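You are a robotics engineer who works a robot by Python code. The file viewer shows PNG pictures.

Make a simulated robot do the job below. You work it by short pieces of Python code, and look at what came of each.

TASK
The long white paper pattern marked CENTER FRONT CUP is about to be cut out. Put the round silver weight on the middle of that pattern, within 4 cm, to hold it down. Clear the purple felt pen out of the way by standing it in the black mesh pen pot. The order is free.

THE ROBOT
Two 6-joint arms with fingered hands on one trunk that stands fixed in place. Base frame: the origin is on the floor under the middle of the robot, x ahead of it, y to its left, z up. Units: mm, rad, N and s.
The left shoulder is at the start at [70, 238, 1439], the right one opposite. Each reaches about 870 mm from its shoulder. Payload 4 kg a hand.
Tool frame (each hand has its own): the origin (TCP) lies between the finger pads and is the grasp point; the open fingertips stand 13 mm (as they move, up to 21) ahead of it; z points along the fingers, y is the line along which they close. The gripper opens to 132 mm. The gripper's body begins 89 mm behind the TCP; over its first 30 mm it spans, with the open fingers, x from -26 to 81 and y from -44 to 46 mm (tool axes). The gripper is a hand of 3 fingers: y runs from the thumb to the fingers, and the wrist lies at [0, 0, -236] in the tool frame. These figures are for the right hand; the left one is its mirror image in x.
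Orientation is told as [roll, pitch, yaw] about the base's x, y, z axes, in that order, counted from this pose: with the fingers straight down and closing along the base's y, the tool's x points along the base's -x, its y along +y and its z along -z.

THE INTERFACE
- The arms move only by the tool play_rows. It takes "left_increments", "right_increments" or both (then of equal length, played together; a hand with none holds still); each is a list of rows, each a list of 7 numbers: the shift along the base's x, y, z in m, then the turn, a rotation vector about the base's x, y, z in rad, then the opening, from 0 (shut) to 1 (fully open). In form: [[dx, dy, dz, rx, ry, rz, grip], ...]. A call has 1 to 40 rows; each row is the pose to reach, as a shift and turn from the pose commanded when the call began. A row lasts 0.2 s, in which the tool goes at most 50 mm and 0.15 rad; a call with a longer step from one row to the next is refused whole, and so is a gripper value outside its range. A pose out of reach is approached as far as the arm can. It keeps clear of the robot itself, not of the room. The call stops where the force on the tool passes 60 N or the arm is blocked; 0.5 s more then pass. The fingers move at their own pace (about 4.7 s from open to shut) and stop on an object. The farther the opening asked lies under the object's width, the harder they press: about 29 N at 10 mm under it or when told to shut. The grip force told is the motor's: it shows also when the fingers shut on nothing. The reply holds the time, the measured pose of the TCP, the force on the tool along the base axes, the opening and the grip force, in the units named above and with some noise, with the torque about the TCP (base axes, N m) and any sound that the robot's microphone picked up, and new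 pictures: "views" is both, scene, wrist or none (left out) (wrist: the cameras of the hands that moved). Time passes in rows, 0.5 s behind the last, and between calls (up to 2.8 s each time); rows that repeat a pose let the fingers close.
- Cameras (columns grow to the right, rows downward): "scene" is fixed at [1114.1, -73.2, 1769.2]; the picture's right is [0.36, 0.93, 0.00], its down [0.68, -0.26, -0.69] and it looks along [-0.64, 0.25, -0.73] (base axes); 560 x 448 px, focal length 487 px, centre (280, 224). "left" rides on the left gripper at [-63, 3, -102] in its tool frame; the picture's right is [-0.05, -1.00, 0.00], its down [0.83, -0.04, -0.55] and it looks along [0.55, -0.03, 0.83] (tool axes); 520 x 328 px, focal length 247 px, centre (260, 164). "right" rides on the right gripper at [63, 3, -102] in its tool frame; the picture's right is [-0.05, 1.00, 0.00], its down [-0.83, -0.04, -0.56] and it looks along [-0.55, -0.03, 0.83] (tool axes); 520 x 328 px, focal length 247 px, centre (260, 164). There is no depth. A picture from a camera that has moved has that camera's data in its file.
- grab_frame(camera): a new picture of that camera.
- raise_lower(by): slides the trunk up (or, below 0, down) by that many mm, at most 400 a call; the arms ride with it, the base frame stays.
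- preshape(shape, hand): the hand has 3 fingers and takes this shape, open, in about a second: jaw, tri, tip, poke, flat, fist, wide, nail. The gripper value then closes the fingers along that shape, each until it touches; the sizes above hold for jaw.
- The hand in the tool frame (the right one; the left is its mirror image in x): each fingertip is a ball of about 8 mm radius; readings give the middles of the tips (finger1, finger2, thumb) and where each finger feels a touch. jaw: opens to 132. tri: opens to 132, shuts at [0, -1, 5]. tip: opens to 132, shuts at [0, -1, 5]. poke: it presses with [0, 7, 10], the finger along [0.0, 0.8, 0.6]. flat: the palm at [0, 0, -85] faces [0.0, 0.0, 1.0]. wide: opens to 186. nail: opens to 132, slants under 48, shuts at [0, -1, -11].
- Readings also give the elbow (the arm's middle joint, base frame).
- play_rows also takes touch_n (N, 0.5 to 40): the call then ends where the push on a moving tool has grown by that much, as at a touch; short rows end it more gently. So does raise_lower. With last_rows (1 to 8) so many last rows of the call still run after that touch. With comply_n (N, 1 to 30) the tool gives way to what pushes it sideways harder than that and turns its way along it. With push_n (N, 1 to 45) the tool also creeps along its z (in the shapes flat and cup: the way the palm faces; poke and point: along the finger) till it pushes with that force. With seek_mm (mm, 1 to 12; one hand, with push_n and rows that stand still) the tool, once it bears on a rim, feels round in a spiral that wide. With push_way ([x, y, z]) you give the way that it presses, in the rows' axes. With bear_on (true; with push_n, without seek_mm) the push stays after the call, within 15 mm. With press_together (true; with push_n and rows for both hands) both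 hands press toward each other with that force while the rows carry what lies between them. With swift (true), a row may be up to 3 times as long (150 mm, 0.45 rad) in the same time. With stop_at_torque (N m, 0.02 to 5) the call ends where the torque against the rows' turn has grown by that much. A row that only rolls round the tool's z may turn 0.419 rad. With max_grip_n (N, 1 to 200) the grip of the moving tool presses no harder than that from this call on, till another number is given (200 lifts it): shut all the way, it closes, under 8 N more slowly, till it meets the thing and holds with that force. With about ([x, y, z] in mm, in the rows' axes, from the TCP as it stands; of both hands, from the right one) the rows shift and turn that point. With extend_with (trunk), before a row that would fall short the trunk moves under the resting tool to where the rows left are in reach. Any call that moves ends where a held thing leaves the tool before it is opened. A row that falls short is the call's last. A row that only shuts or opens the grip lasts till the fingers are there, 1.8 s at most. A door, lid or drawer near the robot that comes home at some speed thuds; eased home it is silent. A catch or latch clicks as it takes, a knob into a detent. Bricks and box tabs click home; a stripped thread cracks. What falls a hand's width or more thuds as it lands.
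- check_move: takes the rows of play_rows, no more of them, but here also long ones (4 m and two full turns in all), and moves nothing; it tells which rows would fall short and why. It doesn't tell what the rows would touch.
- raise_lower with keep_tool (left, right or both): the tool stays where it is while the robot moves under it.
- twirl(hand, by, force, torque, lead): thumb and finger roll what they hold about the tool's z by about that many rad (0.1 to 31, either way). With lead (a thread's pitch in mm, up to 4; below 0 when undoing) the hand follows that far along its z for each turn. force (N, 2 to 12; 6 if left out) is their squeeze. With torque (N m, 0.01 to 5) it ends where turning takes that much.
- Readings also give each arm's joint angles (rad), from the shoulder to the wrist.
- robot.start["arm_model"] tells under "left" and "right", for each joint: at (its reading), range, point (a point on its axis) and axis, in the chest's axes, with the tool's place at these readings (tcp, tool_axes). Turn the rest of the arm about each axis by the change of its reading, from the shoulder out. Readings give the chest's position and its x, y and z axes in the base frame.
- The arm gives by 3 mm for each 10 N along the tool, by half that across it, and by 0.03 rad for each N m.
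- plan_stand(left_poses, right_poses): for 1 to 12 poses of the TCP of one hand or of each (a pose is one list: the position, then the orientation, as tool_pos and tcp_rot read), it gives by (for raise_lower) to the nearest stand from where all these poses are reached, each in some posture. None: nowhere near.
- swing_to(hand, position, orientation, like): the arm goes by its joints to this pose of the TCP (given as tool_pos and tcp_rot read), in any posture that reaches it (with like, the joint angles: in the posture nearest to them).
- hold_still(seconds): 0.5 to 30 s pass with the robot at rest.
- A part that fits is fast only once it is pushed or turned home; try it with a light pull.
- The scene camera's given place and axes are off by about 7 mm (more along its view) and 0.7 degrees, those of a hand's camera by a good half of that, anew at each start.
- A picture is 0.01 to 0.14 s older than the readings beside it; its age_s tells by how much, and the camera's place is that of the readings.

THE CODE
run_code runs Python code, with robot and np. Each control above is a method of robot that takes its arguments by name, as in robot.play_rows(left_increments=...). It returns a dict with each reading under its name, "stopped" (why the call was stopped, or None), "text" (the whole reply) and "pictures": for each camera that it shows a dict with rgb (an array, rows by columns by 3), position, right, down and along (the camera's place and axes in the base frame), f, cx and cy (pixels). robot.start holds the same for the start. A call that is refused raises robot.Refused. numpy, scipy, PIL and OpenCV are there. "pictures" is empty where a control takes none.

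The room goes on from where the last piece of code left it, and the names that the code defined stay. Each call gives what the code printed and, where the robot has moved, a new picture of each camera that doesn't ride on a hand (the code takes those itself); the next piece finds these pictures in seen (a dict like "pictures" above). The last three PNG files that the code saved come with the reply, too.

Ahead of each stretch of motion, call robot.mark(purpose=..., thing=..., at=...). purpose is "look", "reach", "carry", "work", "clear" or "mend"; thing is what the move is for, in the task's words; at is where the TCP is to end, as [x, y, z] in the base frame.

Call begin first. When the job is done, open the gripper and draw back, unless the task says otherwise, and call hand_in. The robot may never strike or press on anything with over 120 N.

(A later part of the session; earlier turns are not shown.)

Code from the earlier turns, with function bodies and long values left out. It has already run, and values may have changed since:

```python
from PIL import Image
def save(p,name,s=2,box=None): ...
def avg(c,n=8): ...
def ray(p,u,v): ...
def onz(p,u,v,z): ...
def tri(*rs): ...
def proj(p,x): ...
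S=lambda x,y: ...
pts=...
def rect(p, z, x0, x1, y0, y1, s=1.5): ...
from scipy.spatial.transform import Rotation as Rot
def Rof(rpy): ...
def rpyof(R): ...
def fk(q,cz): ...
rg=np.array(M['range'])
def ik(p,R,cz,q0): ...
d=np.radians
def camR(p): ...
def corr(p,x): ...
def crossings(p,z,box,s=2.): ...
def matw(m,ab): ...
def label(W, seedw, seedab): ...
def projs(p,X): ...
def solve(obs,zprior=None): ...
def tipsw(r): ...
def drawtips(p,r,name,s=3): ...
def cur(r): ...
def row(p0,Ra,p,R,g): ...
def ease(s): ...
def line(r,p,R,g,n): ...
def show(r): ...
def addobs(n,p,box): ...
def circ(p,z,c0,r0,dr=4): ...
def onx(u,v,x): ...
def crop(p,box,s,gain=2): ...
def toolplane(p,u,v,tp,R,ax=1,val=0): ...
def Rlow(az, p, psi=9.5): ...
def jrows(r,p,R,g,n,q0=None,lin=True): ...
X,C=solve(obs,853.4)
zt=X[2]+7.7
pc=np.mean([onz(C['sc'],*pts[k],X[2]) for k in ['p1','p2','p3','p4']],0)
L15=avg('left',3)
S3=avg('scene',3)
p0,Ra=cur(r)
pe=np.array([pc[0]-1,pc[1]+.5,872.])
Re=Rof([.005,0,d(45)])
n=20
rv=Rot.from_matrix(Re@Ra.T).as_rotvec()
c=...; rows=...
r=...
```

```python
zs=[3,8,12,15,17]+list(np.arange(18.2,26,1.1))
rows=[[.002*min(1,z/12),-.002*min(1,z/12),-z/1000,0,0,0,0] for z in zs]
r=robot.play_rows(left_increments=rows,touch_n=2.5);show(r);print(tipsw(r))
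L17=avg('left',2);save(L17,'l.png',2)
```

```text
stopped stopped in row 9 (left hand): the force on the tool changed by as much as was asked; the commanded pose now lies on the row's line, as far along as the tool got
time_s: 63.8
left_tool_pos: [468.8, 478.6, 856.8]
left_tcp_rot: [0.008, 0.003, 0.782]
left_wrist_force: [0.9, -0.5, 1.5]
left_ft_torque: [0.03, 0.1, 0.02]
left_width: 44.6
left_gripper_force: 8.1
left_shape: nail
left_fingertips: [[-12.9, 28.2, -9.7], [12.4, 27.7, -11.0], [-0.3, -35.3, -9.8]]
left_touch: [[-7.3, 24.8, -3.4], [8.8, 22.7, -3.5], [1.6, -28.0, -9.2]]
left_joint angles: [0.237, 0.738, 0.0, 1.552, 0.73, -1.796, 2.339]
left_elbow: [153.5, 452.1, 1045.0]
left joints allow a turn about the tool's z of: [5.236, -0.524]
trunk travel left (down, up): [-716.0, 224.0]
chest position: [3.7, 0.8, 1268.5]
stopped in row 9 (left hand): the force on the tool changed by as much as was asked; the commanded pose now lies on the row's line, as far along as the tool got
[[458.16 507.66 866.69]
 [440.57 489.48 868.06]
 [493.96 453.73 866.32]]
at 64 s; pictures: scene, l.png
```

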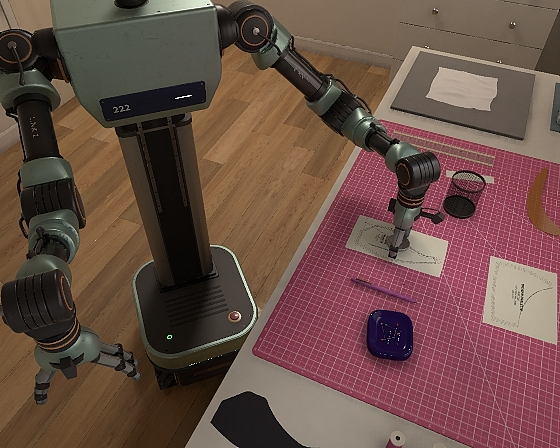

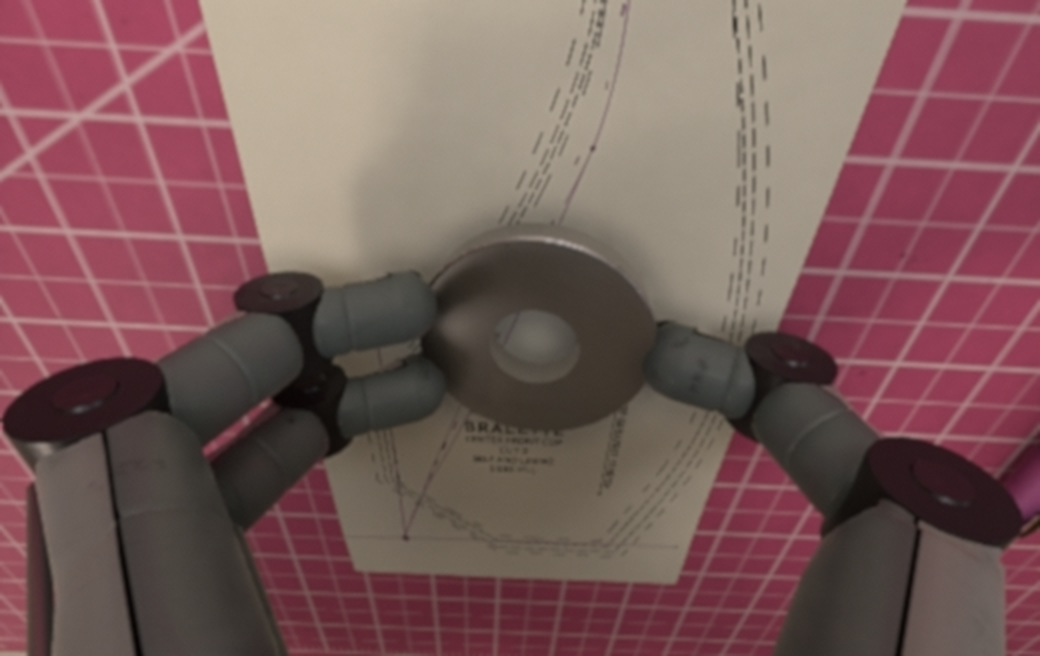

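```python
robot.mark(purpose='clear',thing='round silver weight',at=[469,479,892])
rows=[[0,0,z/1000,0,0,0,o/132] for o,z in [(48,.5),(52,2),(56,4),(60,6),(64,8),(64,10),(64,15),(64,25),(64,35)]]
r=robot.play_rows(left_increments=rows);show(r);print(tipsw(r))
L18=avg('left',3);save(L18,'l.png',2)
print(circ(corr(L18,X[11:17]),zt,(470,478),28,6))
S4=avg('scene',6);save(S4,'s.png',8,(335,205,455,315))
```

```text
stopped None
time_s: 66.2
left_tool_pos: [469.7, 479.8, 890.0]
left_tcp_rot: [0.004, 0.002, 0.78]
left_wrist_force: [-1.5, -0.1, -0.2]
left_ft_torque: [-0.03, 0.02, -0.03]
left_width: 63.7
left_gripper_force: 0.1
left_shape: nail
left_fingertips: [[-12.4, 39.6, -0.2], [11.5, 39.6, -0.2], [-0.2, -41.1, -0.8]]
left_joint angles: [0.264, 0.784, 0.0, 1.604, 0.787, -1.861, 2.377]
left_elbow: [158.0, 465.7, 1060.2]
left joints allow a turn about the tool's z of: [5.236, -0.524]
trunk travel left (down, up): [-716.0, 224.0]
chest position: [3.9, 1.2, 1268.5]
[[450.67 516.67 890.33]
 [433.68 499.86 890.38]
 [498.75 450.72 890.64]]
[470.93 477.45  27.48]
at 66 s; pictures: scene, l.png, s.png
```

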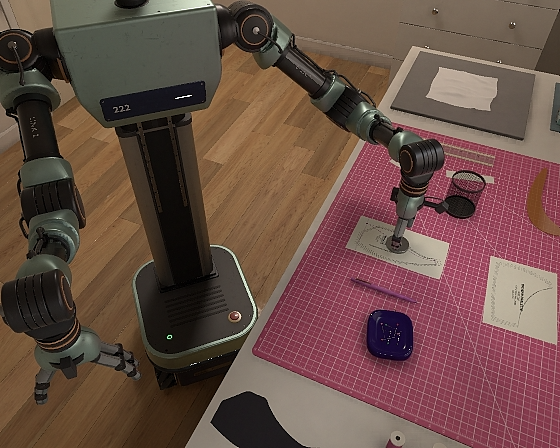

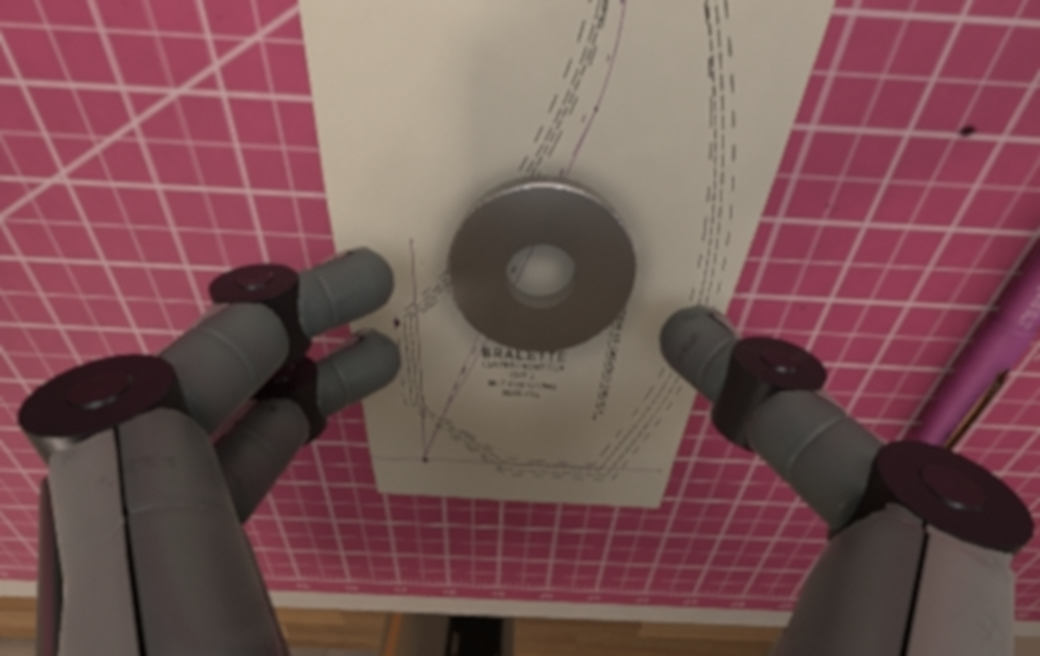

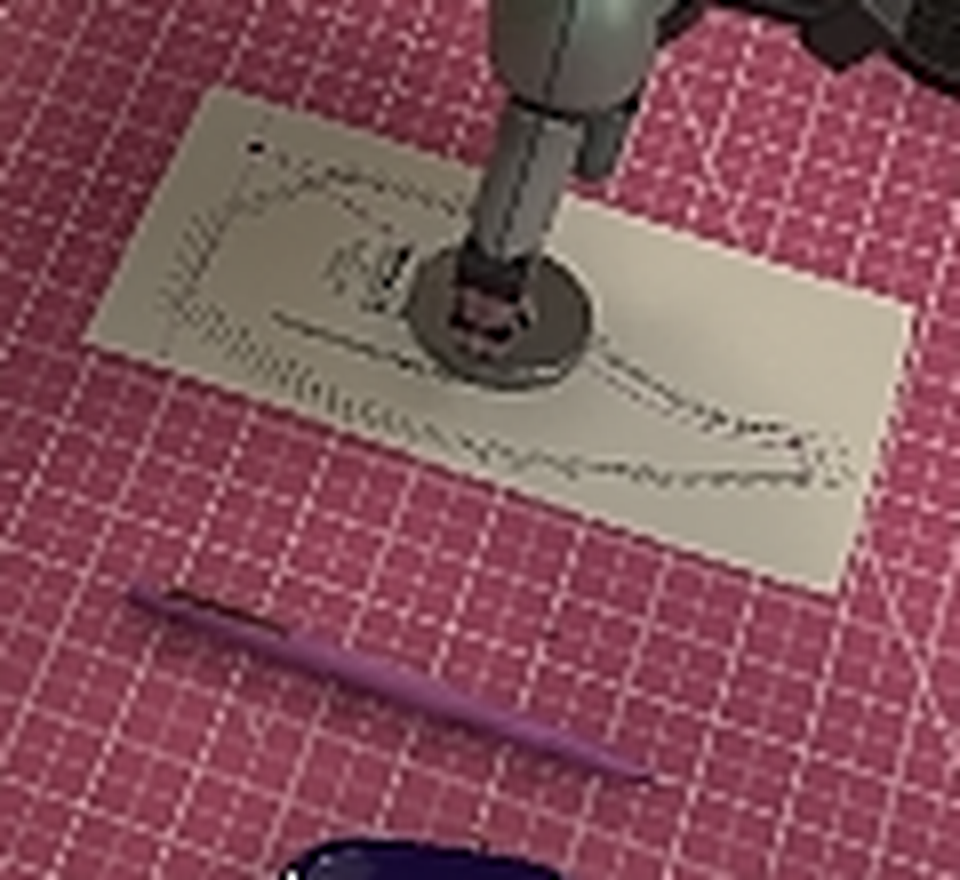

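```python
rim,_=tri(ray(C['sc'],*S(915,325)),ray(C['L0'],76,52));print(rim)
for z in [950,955,960]:
    print(z,circ(C['sc'],z,rim[:2],42,4),circ(C['L0'],z,rim[:2],42,4))
pa=onz(C['sc'],*pts['pen_a'],858);pb=onz(C['sc'],*pts['pen_b'],858);print(pa,pb,np.linalg.norm(pb-pa),np.degrees(np.arctan2(*(pb-pa)[[1,0]])))
def margin(q): return np.min(np.minimum(q-rg[:,0],rg[:,1]-q)[[4,5,6]])
res=[]
for cz in [1269,1350,1430]:
  for pit in [60,68,76]:
    for az in [60,75,90,105,120,135]:
        o=[ik(np.array([417+10*np.cos(d(az)),693+10*np.sin(d(az)),z]),Rlow(az,pit,0),cz,[.3,.8,0,1.6,-.5,-1.8,2.7]) for z in [975,1085]]
        if max(k[1] for k in o)<.5: res.append((round(min(margin(k[0]) for k in o),2),cz,pit,az,o[0][0],o[1][0]))
for k in sorted(res,key=lambda k:-k[0]): print(k)
Image.fromarray(np.hstack([rect(C['sc'],955,350,490,620,760,4),rect(C['L0'],955,350,490,620,760,4)])).save('a.png')
Image.fromarray(rect(C['sc'],862,500,720,270,490,4)).save('b.png')
```

```text
[418.68 692.19 954.79]
950 [420.48 689.51  41.18] [418.65 691.35  42.12]
955 [418.15 692.37  41.39] [414.9  694.    40.34]
960 [418.25 690.68  41.07] [416.22 691.1   39.82]
[527.57 323.69 858.  ] [637.08 431.93 858.  ] 153.9714790989315 44.66487501102478
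at 66 s; pictures: a.png, b.png
```

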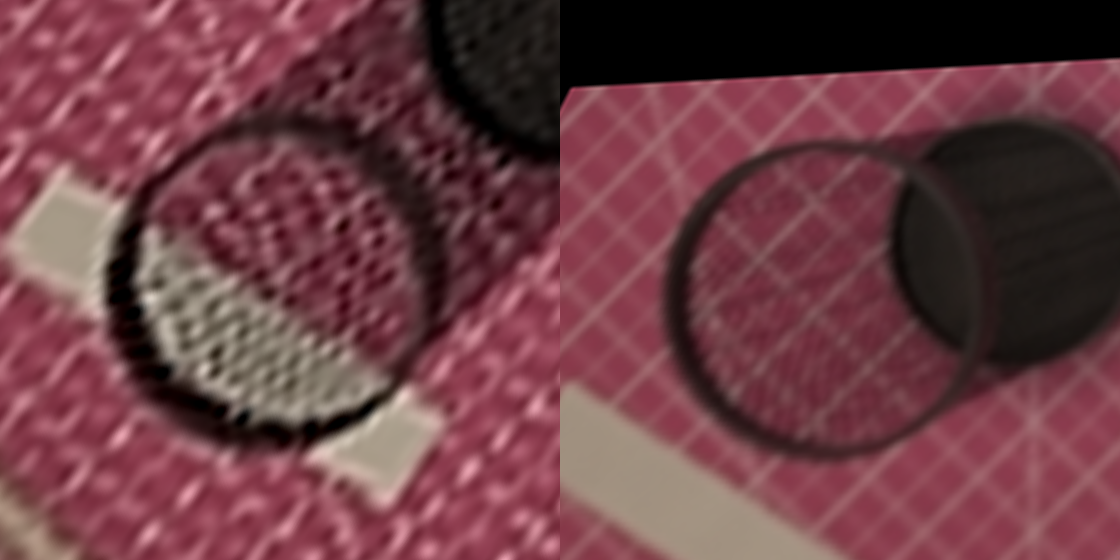

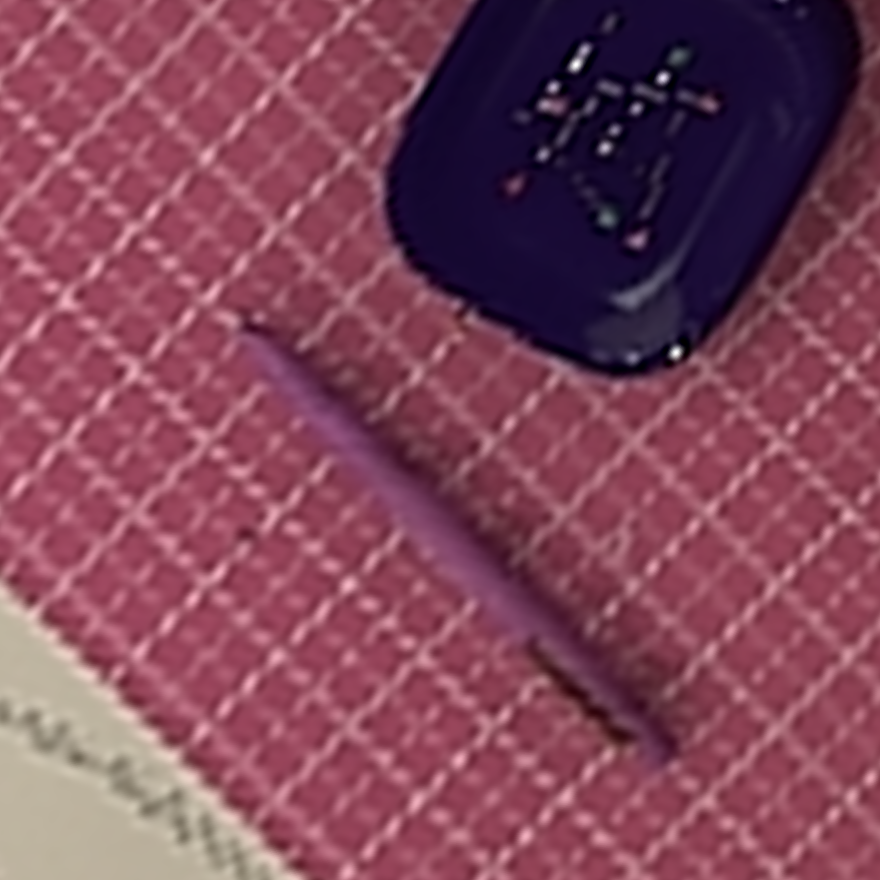

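```python
Fl=np.diag([-1.,-1,1])
res=[]
for cz in [1269,1350]:
  for pit,psi in [(70,0),(78,0),(85,0),(78,15),(85,20)]:
    for az in [75,90,105,120]:
      for fl in [0,1]:
        if fl and psi: continue
        R=Rlow(az,pit,psi)@(Fl if fl else np.eye(3))
        o=[ik(np.array([418+8*np.cos(d(az)),692+8*np.sin(d(az)),z]),R,cz,[.3,.8,0,1.6,-.5,-1.8,-.2 if fl else 2.7]) for z in [975,1085]]
        if max(k[1] for k in o)<.5: res.append((round(float(min(margin(k[0]) for k in o)),2),'down' if fl else 'up',cz,pit,psi,az,o[0][0],o[1][0]))
for k in sorted(res,key=lambda k:-k[0]): print(k)
```

```text
(0.53, 'down', 1350, 85, 0, 75, array([-0.16,  0.65,  0.  ,  1.46, -0.9 , -1.23,  0.23]), array([-0.28,  0.98,  0.  ,  1.79, -0.55, -1.48,  0.15]))
(0.49, 'down', 1350, 70, 0, 75, array([-0.21,  0.83,  0.  ,  1.62, -0.44, -1.3 ,  0.09]), array([-0.38,  1.33,  0.  ,  1.87, -0.  , -1.51,  0.29]))
(0.49, 'down', 1350, 78, 0, 75, array([-0.18,  0.73,  0.  ,  1.55, -0.68, -1.26,  0.15]), array([-0.31,  1.11,  0.  ,  1.84, -0.31, -1.52,  0.18]))
(0.4, 'down', 1350, 85, 0, 90, array([ 0.06,  0.54,  0.  ,  1.28, -0.96, -1.41,  0.17]), array([ 0.  ,  0.74,  0.  ,  1.62, -0.74, -1.61, -0.04]))
(0.35, 'down', 1350, 78, 0, 90, array([ 0.04,  0.6 ,  0.  ,  1.37, -0.77, -1.44,  0.1 ]), array([ 0.  ,  0.82,  0.  ,  1.68, -0.55, -1.66, -0.06]))
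(0.29, 'down', 1350, 70, 0, 90, array([ 0.03,  0.67,  0.  ,  1.46, -0.56, -1.48,  0.04]), array([ 0.01,  0.91,  0.  ,  1.72, -0.32, -1.71, -0.05]))
(0.28, 'down', 1350, 85, 0, 105, array([ 0.31,  0.47,  0.  ,  0.99, -1.03, -1.56,  0.21]), array([ 0.25,  0.61,  0.  ,  1.38, -0.91, -1.73, -0.08]))
(0.25, 'down', 1269, 85, 0, 90, array([ 0.01,  0.68,  0.  ,  1.55, -0.8 , -1.55,  0.01]), array([ 0.02,  0.93,  0.  ,  1.78, -0.57, -1.75, -0.13]))
(0.23, 'down', 1350, 78, 0, 105, array([ 0.28,  0.51,  0.  ,  1.11, -0.87, -1.58,  0.13]), array([ 0.25,  0.66,  0.  ,  1.44, -0.75, -1.78, -0.11]))
(0.2, 'down', 1269, 78, 0, 90, array([ 0.  ,  0.75,  0.  ,  1.61, -0.61, -1.6 , -0.03]), array([ 0.03,  1.01,  0.  ,  1.82, -0.36, -1.81, -0.12]))
(0.2, 'up', 1269, 85, 20, 90, array([ 0.01,  0.69,  0.  ,  1.55, -0.8 , -1.55,  2.8 ]), array([ 0.02,  0.93,  0.  ,  1.78, -0.57, -1.75,  2.66]))
(0.18, 'down', 1269, 85, 0, 105, array([ 0.25,  0.57,  0.  ,  1.3 , -0.94, -1.69, -0.01]), array([ 0.28,  0.71,  0.  ,  1.55, -0.84, -1.83, -0.25]))
(0.18, 'up', 1269, 85, 20, 105, array([ 0.25,  0.57,  0.  ,  1.3 , -0.94, -1.69,  2.78]), array([ 0.28,  0.71,  0.  ,  1.55, -0.84, -1.83,  2.54]))
(0.17, 'down', 1350, 70, 0, 105, array([ 0.26,  0.57,  0.  ,  1.21, -0.67, -1.62,  0.07]), array([ 0.26,  0.72,  0.  ,  1.49, -0.55, -1.83, -0.12]))
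(0.17, 'down', 1350, 85, 0, 120, array([ 0.71,  0.42,  0.  ,  0.38, -1.11, -1.62,  0.42]), array([ 0.5 ,  0.53,  0.  ,  1.04, -1.03, -1.84, -0.01]))
(0.16, 'down', 1269, 70, 0, 90, array([ 0.  ,  0.84,  0.  ,  1.66, -0.38, -1.66, -0.04]), array([ 0.04,  1.11,  0.  ,  1.83, -0.12, -1.85, -0.07]))
(0.15, 'up', 1269, 78, 15, 90, array([ 0.  ,  0.75,  0.  ,  1.61, -0.61, -1.6 ,  2.85]), array([ 0.03,  1.01,  0.  ,  1.82, -0.36, -1.81,  2.76]))
(0.13, 'down', 1350, 78, 0, 120, array([ 0.59,  0.46,  0.  ,  0.67, -0.94, -1.67,  0.27]), array([ 0.5 ,  0.57,  0.  ,  1.12, -0.89, -1.87, -0.05]))
(0.12, 'down', 1269, 78, 0, 105, array([ 0.25,  0.62,  0.  ,  1.37, -0.77, -1.73, -0.05]), array([ 0.31,  0.76,  0.  ,  1.58, -0.69, -1.89, -0.27]))
(0.12, 'up', 1269, 78, 15, 105, array([ 0.25,  0.62,  0.  ,  1.37, -0.77, -1.73,  2.83]), array([ 0.3 ,  0.76,  0.  ,  1.59, -0.68, -1.89,  2.61]))
(0.09, 'down', 1269, 85, 0, 120, array([ 0.52,  0.5 ,  0.  ,  0.94, -1.03, -1.8 ,  0.08]), array([ 0.52,  0.61,  0.  ,  1.24, -1.03, -1.91, -0.22]))
(0.09, 'up', 1269, 85, 20, 120, array([ 0.52,  0.5 ,  0.  ,  0.94, -1.03, -1.8 ,  2.87]), array([ 0.52,  0.61,  0.  ,  1.24, -1.03, -1.91,  2.57]))
(0.09, 'down', 1350, 70, 0, 120, array([ 0.52,  0.51,  0.  ,  0.85, -0.76, -1.71,  0.19]), array([ 0.49,  0.62,  0.  ,  1.2 , -0.72, -1.92, -0.07]))
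(0.05, 'down', 1269, 70, 0, 105, array([ 0.25,  0.68,  0.  ,  1.43, -0.58, -1.78, -0.07]), array([ 0.34,  0.82,  0.  ,  1.61, -0.5 , -1.96, -0.26]))
(0.05, 'down', 1269, 78, 0, 120, array([ 0.5 ,  0.54,  0.  ,  1.04, -0.89, -1.83,  0.03]), array([ 0.54,  0.64,  0.  ,  1.29, -0.9 , -1.96, -0.25]))
(0.05, 'up', 1269, 78, 15, 120, array([ 0.5 ,  0.54,  0.  ,  1.04, -0.89, -1.83,  2.91]), array([ 0.54,  0.64,  0.  ,  1.29, -0.9 , -1.96,  2.63]))
(0.04, 'up', 1350, 85, 20, 90, array([ 0.06,  0.54,  0.  ,  1.28, -0.96, -1.41,  2.96]), array([ 0.  ,  0.74,  0.  ,  1.62, -0.74, -1.61,  2.76]))
(0.03, 'up', 1350, 78, 15, 90, array([ 0.04,  0.6 ,  0.  ,  1.38, -0.77, -1.44,  2.98]), array([ 0.  ,  0.82,  0.  ,  1.68, -0.55, -1.66,  2.82]))
(0.0, 'up', 1350, 85, 20, 105, array([ 0.31,  0.47,  0.  ,  0.99, -1.03, -1.56,  3.  ]), array([ 0.25,  0.61,  0.  ,  1.38, -0.91, -1.73,  2.72]))
at 66 s; pictures: none, as the robot has not moved
```

```python
u=(pb-pa)/np.linalg.norm(pb-pa);pg=pb-52*u;g=22/132
robot.mark(purpose='reach',thing='purple felt pen',at=[round(pg[0]),round(pg[1]),854])
rows=line(r,[pg[0]-1,pg[1]+1,882],Rof([0,0,d(44.7)]),g,9)
c=robot.check_move(left_increments=rows)['text'];print(c)
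if 'every row' in c:
    r=robot.play_rows(left_increments=rows);show(r);print(tipsw(r))
    L19=avg('left',4);save(L19,'l.png',3)
    c19=corr(L19,X[11:17])
    Image.fromarray(np.hstack([rect(c19,858,510,690,290,470,4),rect(C['sc'],858,510,690,290,470,4)])).save('b.png')
```

```text
every row is in reach
left fingertips at the last pose, as now bent (base frame): [[579.0, 433.0, 881.0], [562.0, 416.0, 881.0], [628.0, 367.0, 882.0]]
stopped None
time_s: 68.5
left_tool_pos: [597.7, 395.7, 881.6]
left_tcp_rot: [0.004, 0.002, 0.78]
left_wrist_force: [0.2, 0.5, 0.6]
left_ft_torque: [0.03, 0.02, 0.02]
left_width: 23.1
left_gripper_force: 0.0
left_shape: nail
left_fingertips: [[-11.3, 18.9, -11.0], [11.6, 18.5, -11.5], [-0.5, -20.1, -12.2]]
left_joint angles: [0.707, 0.332, 0.0, 1.134, 0.258, -1.861, 2.208]
left_elbow: [288.9, 340.4, 1057.5]
left joints allow a turn about the tool's z of: [5.061, -0.698]
trunk travel left (down, up): [-716.0, 224.0]
chest position: [4.9, 0.7, 1268.9]
[[592.49 417.07 892.65]
 [576.49 400.68 893.2 ]
 [612.24 381.74 893.72]]
at 68 s; pictures: scene, l.png, b.png
```

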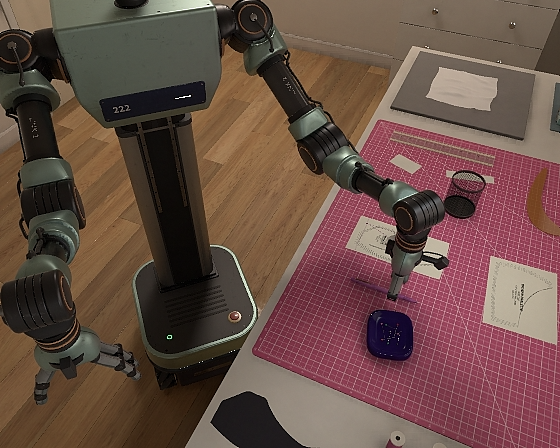

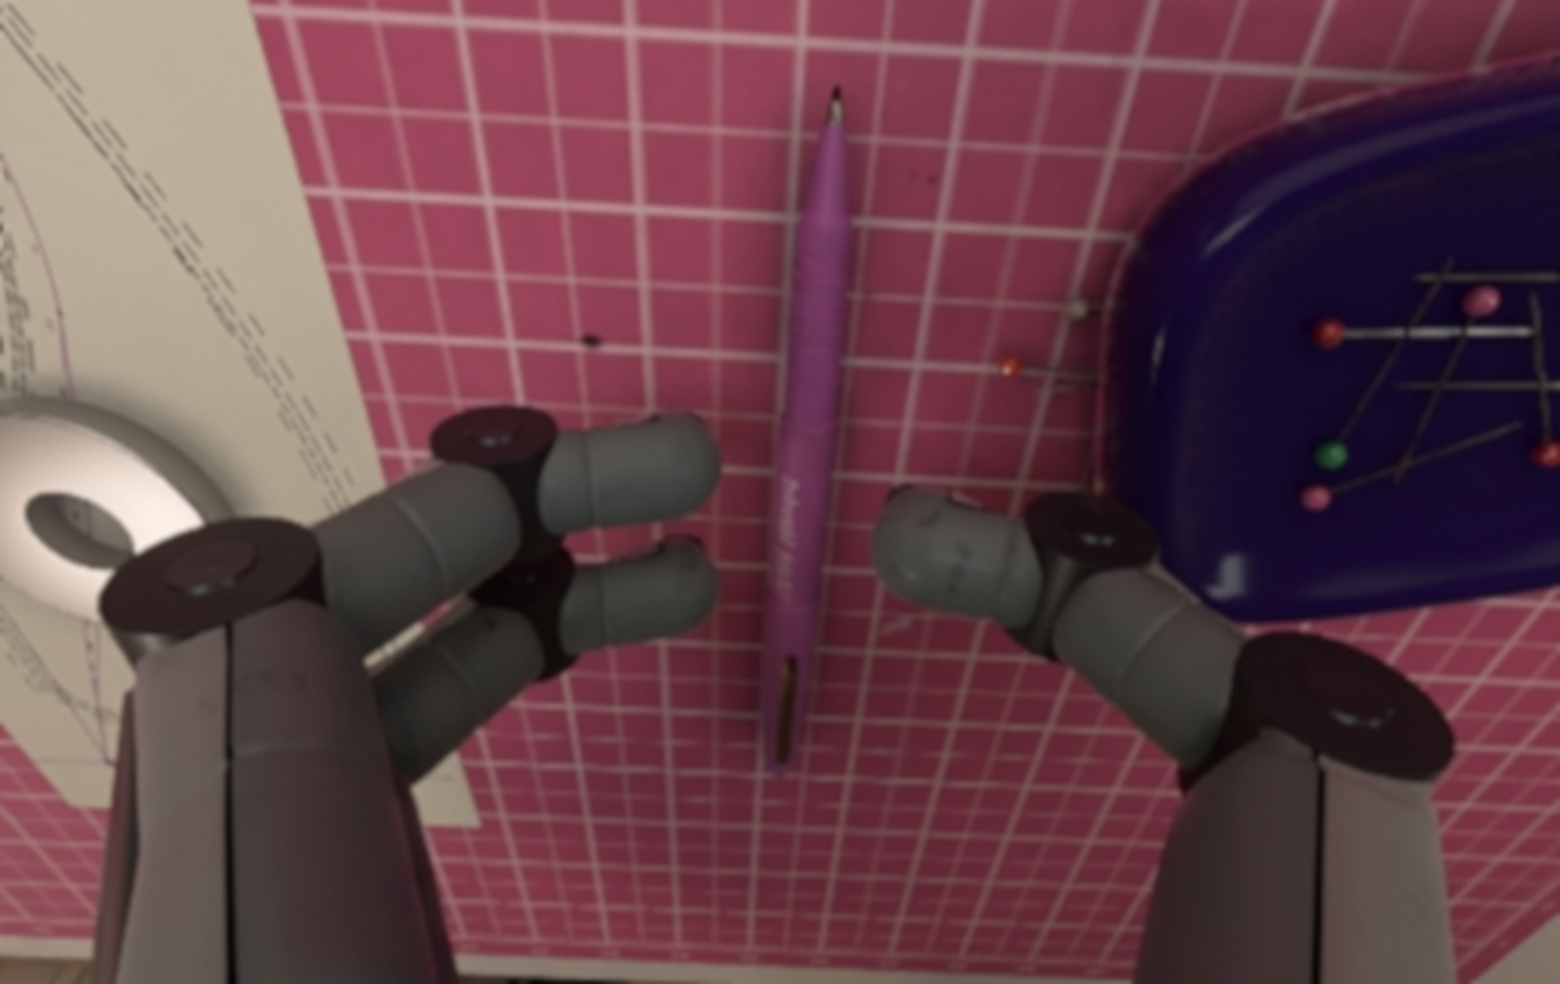

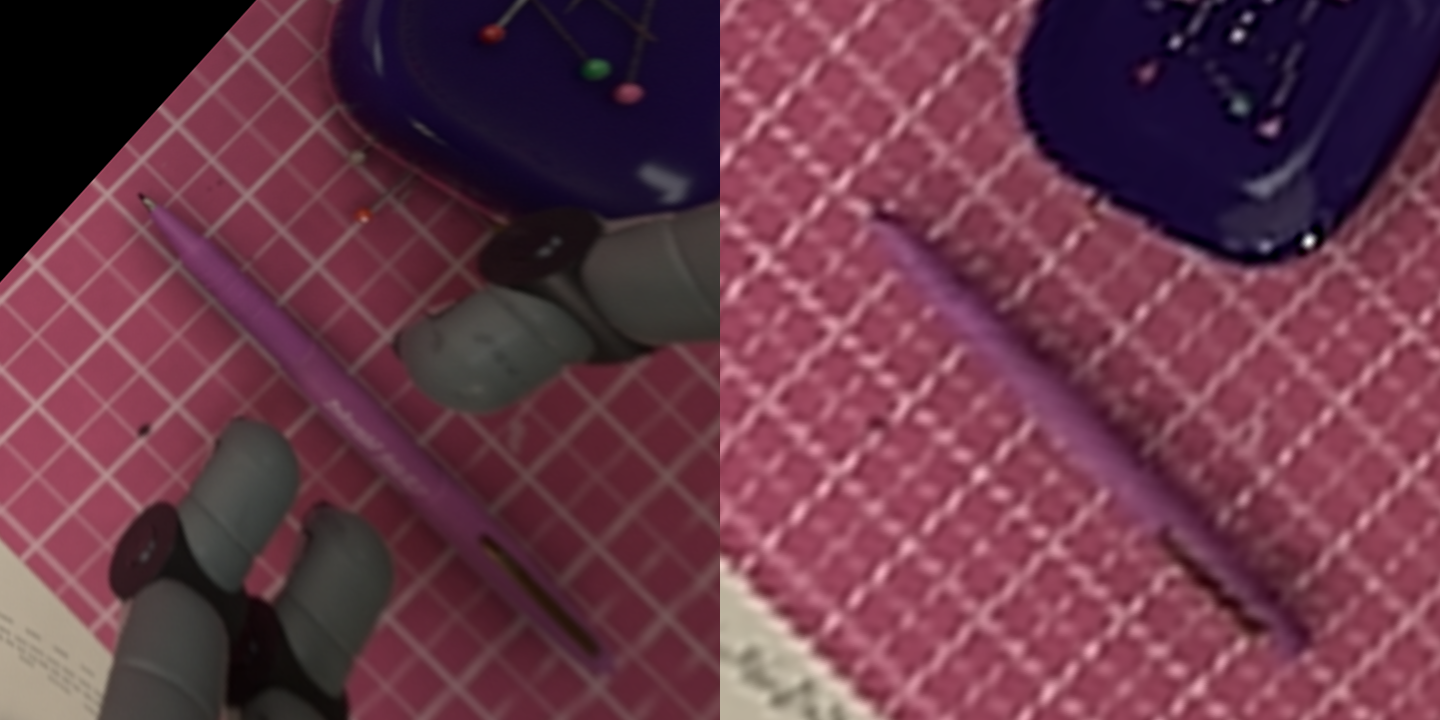

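```python
p0,Ra=cur(r);dxy=(np.array([601.3,396.5])-p0[:2])/1000
zs=[3,9,15,19,22]+list(np.arange(23.3,33,1.2))
rows=[[*(dxy*min(1,z/12)),-z/1000,0,0,0,g] for z in zs]
r=robot.play_rows(left_increments=rows,touch_n=2.5);show(r);print(tipsw(r))
if r['stopped'] and r['left_tool_pos'][2]<857:
    r=robot.play_rows(left_increments=[[0,0,0,0,0,0,0]]*3,push_n=3,max_grip_n=6);show(r);print(tipsw(r))
L20=avg('left',3);save(L20,'l.png',3)
```

```text
stopped stopped in row 14 (left hand): the force on the tool changed by as much as was asked; the commanded pose now lies on the row's line, as far along as the tool got
time_s: 72.3
left_tool_pos: [601.1, 395.4, 849.5]
left_tcp_rot: [0.004, 0.002, 0.78]
left_wrist_force: [-0.1, 0.8, 0.3]
left_ft_torque: [-0.01, -0.02, 0.0]
left_width: 23.2
left_gripper_force: 0.1
left_shape: nail
left_fingertips: [[-11.3, 18.9, -11.0], [11.6, 18.5, -11.5], [-0.5, -20.1, -12.2]]
left_touch: [-, -, [0.0, -20.8, -2.6]]
left_joint angles: [0.7, 0.318, 0.0, 1.045, 0.243, -1.766, 2.192]
left_elbow: [290.5, 338.6, 1055.3]
left joints allow a turn about the tool's z of: [5.061, -0.698]
trunk travel left (down, up): [-716.0, 224.0]
chest position: [4.8, 0.6, 1268.9]
stopped in row 14 (left hand): the force on the tool changed by as much as was asked; the commanded pose now lies on the row's line, as far along as the tool got
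[[595.89 416.77 860.55]
 [579.89 400.38 861.1 ]
 [615.64 381.44 861.62]]
stopped None
time_s: 73.9
left_tool_pos: [601.1, 396.1, 849.5]
left_tcp_rot: [0.004, 0.002, 0.78]
left_wrist_force: [-0.6, -0.2, 1.8]
left_mean force: [-0.07, 0.46, 2.03]
left_ft_torque: [0.01, -0.02, 0.0]
left_width: 7.2
left_gripper_force: 5.5
left_shape: nail
left_fingertips: [[-11.3, 8.5, -11.8], [12.0, 10.2, -10.6], [0.0, -13.9, -13.5]]
left_touch: [[-12.6, 3.7, -9.9], [11.4, 6.2, -7.0], [-0.4, -6.8, -9.8]]
left_joint angles: [0.7, 0.318, 0.0, 1.044, 0.243, -1.765, 2.192]
left_elbow: [290.5, 338.6, 1055.3]
left joints allow a turn about the tool's z of: [5.061, -0.698]
trunk travel left (down, up): [-716.0, 224.0]
chest position: [4.6, 0.5, 1268.9]
[[603.21 410.07 861.31]
 [585.44 394.9  860.16]
 [610.93 386.2  862.94]]
at 74 s; pictures: scene, l.png
```

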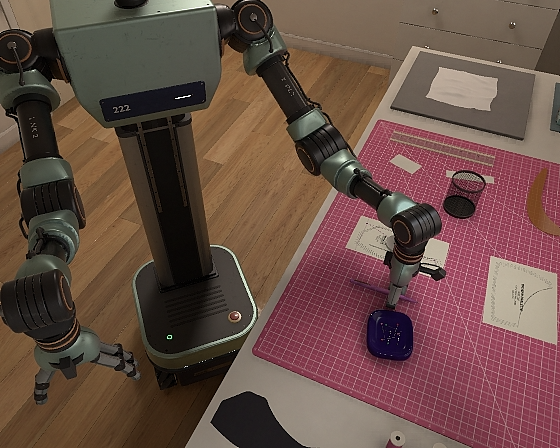

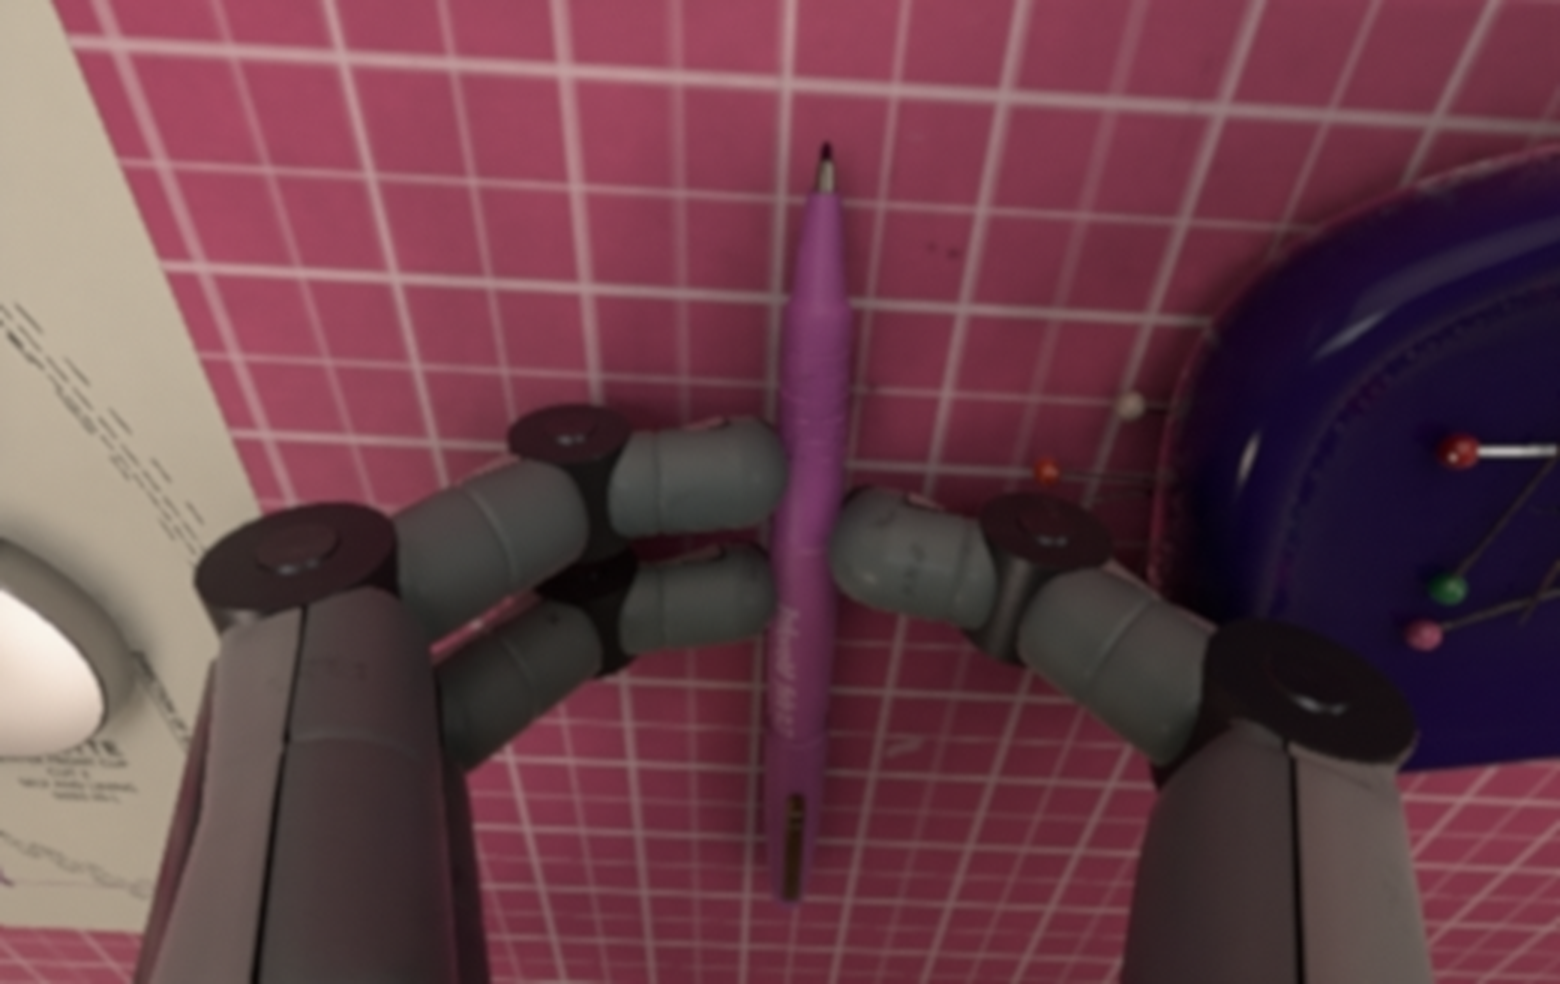

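```python
robot.mark(purpose='carry',thing='purple felt pen',at=[418,700,980])
rows=[[0,0,z/1000,0,0,0,0] for z in [3,9,17,25,33,38]]
r=robot.play_rows(left_increments=rows);show(r)
L21=avg('left',3);save(L21,'l.png',2)
S4=avg('scene',4);save(S4,'s.png',8,(335,225,455,335))
```

```text
stopped None
time_s: 75.5
left_tool_pos: [602.3, 395.1, 885.4]
left_tcp_rot: [0.004, 0.002, 0.78]
left_wrist_force: [-0.1, 0.2, -0.5]
left_ft_torque: [-0.04, 0.0, 0.01]
left_width: 6.5
left_gripper_force: 5.9
left_shape: nail
left_fingertips: [[-12.2, 10.7, -11.2], [12.0, 10.2, -10.6], [0.0, -13.9, -13.5]]
left_touch: [[-11.8, 3.4, -10.6], [10.7, 3.6, -9.5], [-0.6, -7.2, -9.8]]
left_joint angles: [0.726, 0.33, 0.0, 1.117, 0.251, -1.861, 2.203]
left_elbow: [292.8, 340.9, 1062.0]
left joints allow a turn about the tool's z of: [5.061, -0.698]
trunk travel left (down, up): [-716.0, 224.0]
chest position: [4.9, 0.6, 1268.9]
at 76 s; pictures: scene, l.png, s.png
```

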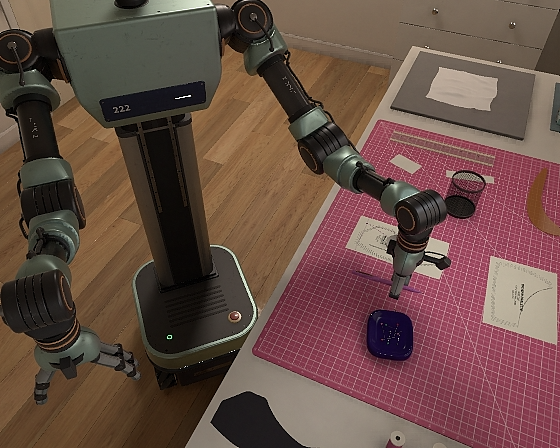

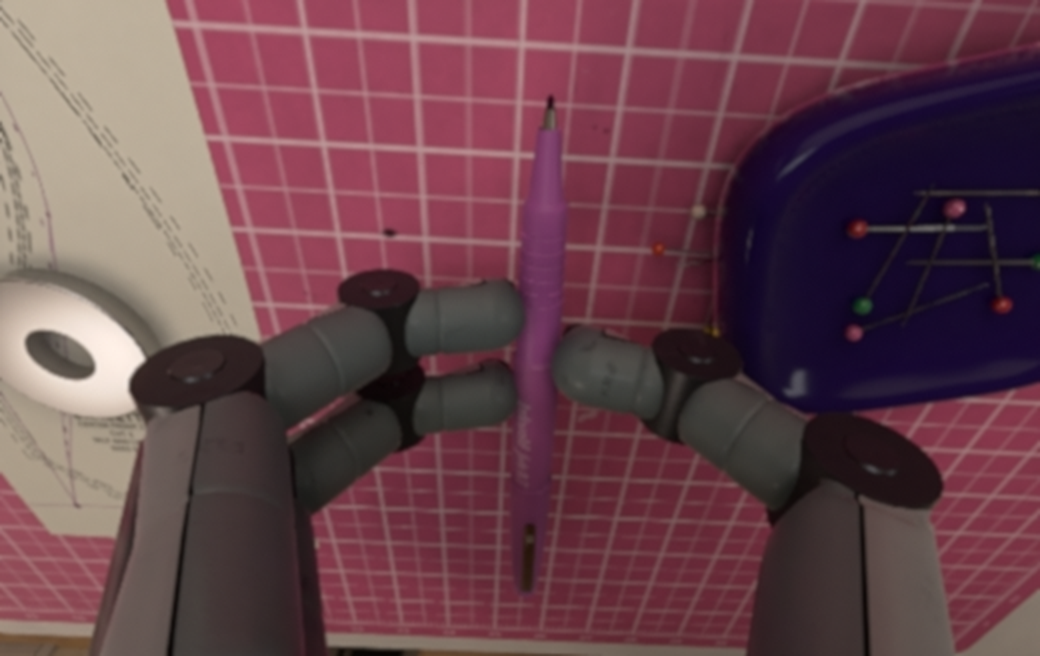

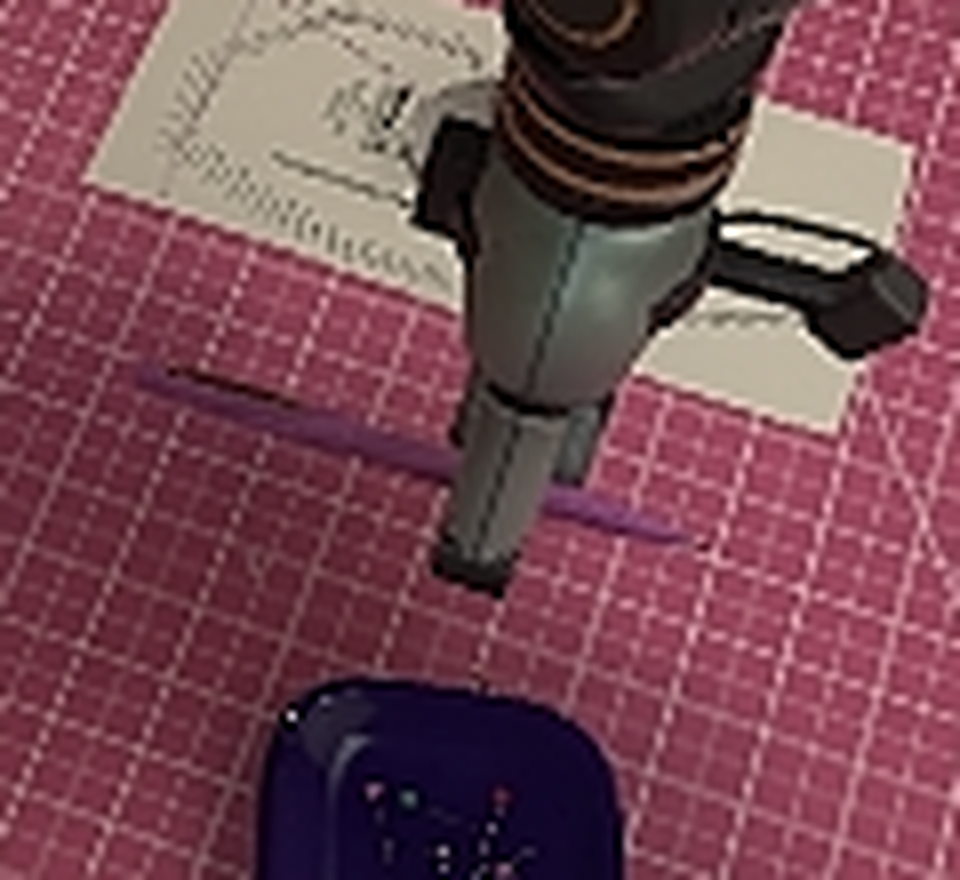

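```python
c21=corr(L21,X[11:17]);p0,Ra=cur(r)
e1,k1=tri(ray(c21,527/2,594/2),ray(C['sc'],335+137/8,225+375/8));e2,k2=tri(ray(c21,549/2,129/2),ray(C['sc'],335+688/8,225+541/8))
E1=Ra.T@(e1-p0);E2=Ra.T@(e2-p0);print(E1,k1,E2,k2,np.linalg.norm(E1-E2))
potc=np.array([418,692.5,955])
Rp=Rlow(92,74,11);pend=potc+[5,-3,24];pp=pend-Rp@E1;print(pp,Rp@(E1-E2)/np.linalg.norm(E1-E2))
print(ik(pp-[0,0,112],Rp,1269,[.3,.8,0,1.6,-.5,-1.8,2.7]))
rows,poses=jrows(r,pp,Rp,0,22,[.1,1,0,1.8,-.4,-1.8,2.8],lin=False)
for P_,R_ in poses[::2]+poses[-1:]: print(P_,P_+R_@E1,round(np.linalg.norm((P_+R_@E1-potc)[:2])))
print(robot.check_move(left_increments=rows+[row(p0,Ra,pp-[0,0,112],Rp,0)])['text'])
```

```text
[102.45  -6.24 -11.09] [np.float64(1.2461366116220136), np.float64(1.2461366116219428)] [-51.07   0.36 -12.81] [np.float64(0.5388914351061556), np.float64(0.5388914351061187)] 153.6770342779387
[ 435.06  728.66 1073.76] [-0.14 -0.27 -0.95]
(array([ 0.12,  0.74,  0.  ,  1.45, -0.55, -1.53,  2.91]), np.float64(1.51646647557132e-11), array([ 129.63,  454.85, 1038.89]))
goal q [ 0.16  0.95  0.    1.66 -0.35 -1.73  2.78] 3.969012047784695e-13
[599.68 402.68 884.57] [532.44 324.97 894.51] 385
[585.89 440.02 882.23] [524.48 357.07 884.96] 352
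[565.11 490.28 884.06] [511.79 402.28 875.51] 305
[543.42 537.5  891.89] [497.84 447.25 871.02] 258
[521.71 580.96 905.57] [483.26 491.28 871.84] 212
[500.87 619.97 924.75] [468.76 533.64 878.12] 167
[481.72 653.91 948.91] [455.1  573.53 889.84] 125
[464.99 682.23 977.32] [443.02 610.12 906.77] 86
[ 451.25  704.49 1009.12] [433.21 642.62 928.46] 52
[ 440.96  720.34 1043.33] [426.28 670.25 954.26] 24
[ 435.85  727.61 1068.65] [423.36 686.59 974.73] 8
[ 435.06  728.66 1073.76] [423.  689.5 979. ] 6
every row is in reach
left fingertips at the last pose, as now bent (base frame): [[428.0, 724.0, 978.0], [423.0, 717.0, 956.0], [449.0, 718.0, 963.0]]
at 76 s; pictures: scene
```

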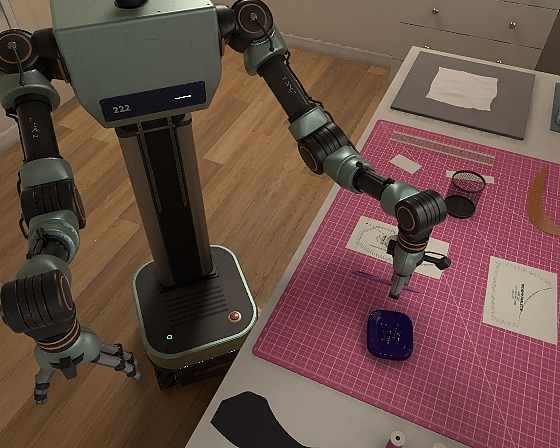

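```python
pend=potc+[5,3,26];pp=pend-Rp@E1
rows,poses=jrows(r,pp,Rp,0,22,[.1,1,0,1.8,-.4,-1.8,2.8],lin=False)
n=22;v=np.minimum(1,np.minimum(np.arange(1,n+1),np.arange(n,0,-1))/3.5);ss=np.cumsum(v)/v.sum()
z0=(p0+Ra@E1)[2];rows=[]
for s,(P_,R_) in zip(ss,poses):
    ze=z0+(pend[2]-z0)*np.sin(np.pi/2*s/.85)/np.sin(np.pi/2/.85)
    P2=P_+[0,0,ze-(P_+R_@E1)[2]];rows.append(row(p0,Ra,P2,R_,0))
    print(P2,P2+R_@E1,round(np.linalg.norm((P2+R_@E1-potc)[:2])))
c=robot.check_move(left_increments=rows)['text'];print(c)
if 'every row' in c:
    r=robot.play_rows(left_increments=rows);show(r)
    L22=avg('left',3);save(L22,'l.png',2)
    S4=avg('scene',4);save(S4,'s.png',6,(400,70,550,230))
```

```text
goal q [ 0.16  0.96  0.    1.64 -0.34 -1.72  2.78] 4.817432011506672e-13
[599.68 402.78 889.12] [532.45 325.05 899.06] 385
[594.3  418.02 896.66] [529.42 338.03 903.81] 372
[585.88 440.59 908.16] [524.55 357.59 910.91] 351
[575.64 466.39 921.8 ] [518.42 380.5  919.06] 328
[565.05 491.53 935.55] [511.89 403.44 927.01] 304
[554.21 515.91 949.29] [505.03 426.32 934.68] 280
[543.26 539.44 962.88] [497.91 449.07 942.01] 256
[532.3  562.03 976.2 ] [490.63 471.58 948.94] 233
[521.44 583.58 989.12] [483.28 493.78 955.39] 209
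[ 510.81  604.02 1001.52] [475.94 515.56 961.3 ] 186
[ 500.5   623.26 1013.28] [468.71 536.81 966.64] 164
[ 490.63  641.22 1024.29] [461.69 557.45 971.34] 142
[ 481.28  657.84 1034.44] [454.97 577.36 975.37] 121
[ 472.56  673.04 1043.65] [448.66 596.44 978.68] 101
[ 464.53  686.77 1051.82] [442.84 614.58 981.26] 82
[ 457.28  698.96 1058.87] [437.6  631.7  983.07] 64
[ 450.86  709.59 1064.76] [433.02 647.67 984.09] 47
[ 445.33  718.6  1069.43] [429.19 662.42 984.33] 32
[ 440.72  725.95 1072.86] [426.16 675.83 983.78] 19
[ 437.54  730.93 1074.78] [424.25 686.21 982.67] 9
[ 435.81  733.55 1075.54] [423.34 692.53 981.62] 5
[ 435.06  734.66 1075.76] [423.  695.5 981. ] 6
every row is in reach
left fingertips at the last pose, as now bent (base frame): [[428.0, 730.0, 1092.0], [423.0, 723.0, 1070.0], [449.0, 724.0, 1077.0]]
stopped None
time_s: 80.5
left_tool_pos: [436.0, 736.9, 1075.9]
left_tcp_rot: [0.582, -1.237, 0.996]
left_wrist_force: [-0.5, -0.5, 0.1]
left_ft_torque: [0.02, -0.02, 0.03]
left_width: 4.6
left_gripper_force: 5.5
left_shape: nail
left_fingertips: [[-11.3, 8.9, -9.7], [11.6, 8.3, -10.8], [0.5, -12.5, -12.5]]
left_touch: [[-12.7, 2.6, -9.2], [10.6, 3.3, -9.1], [0.0, -6.8, -10.1]]
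left_joint angles: [0.15, 0.981, 0.0, 1.649, -0.325, -1.717, 2.796]
left_elbow: [124.6, 504.7, 1097.2]
left joints allow a turn about the tool's z of: [5.76, -0.175]
trunk travel left (down, up): [-716.0, 224.0]
chest position: [3.8, 0.5, 1270.7]
at 80 s; pictures: scene, l.png, s.png
```

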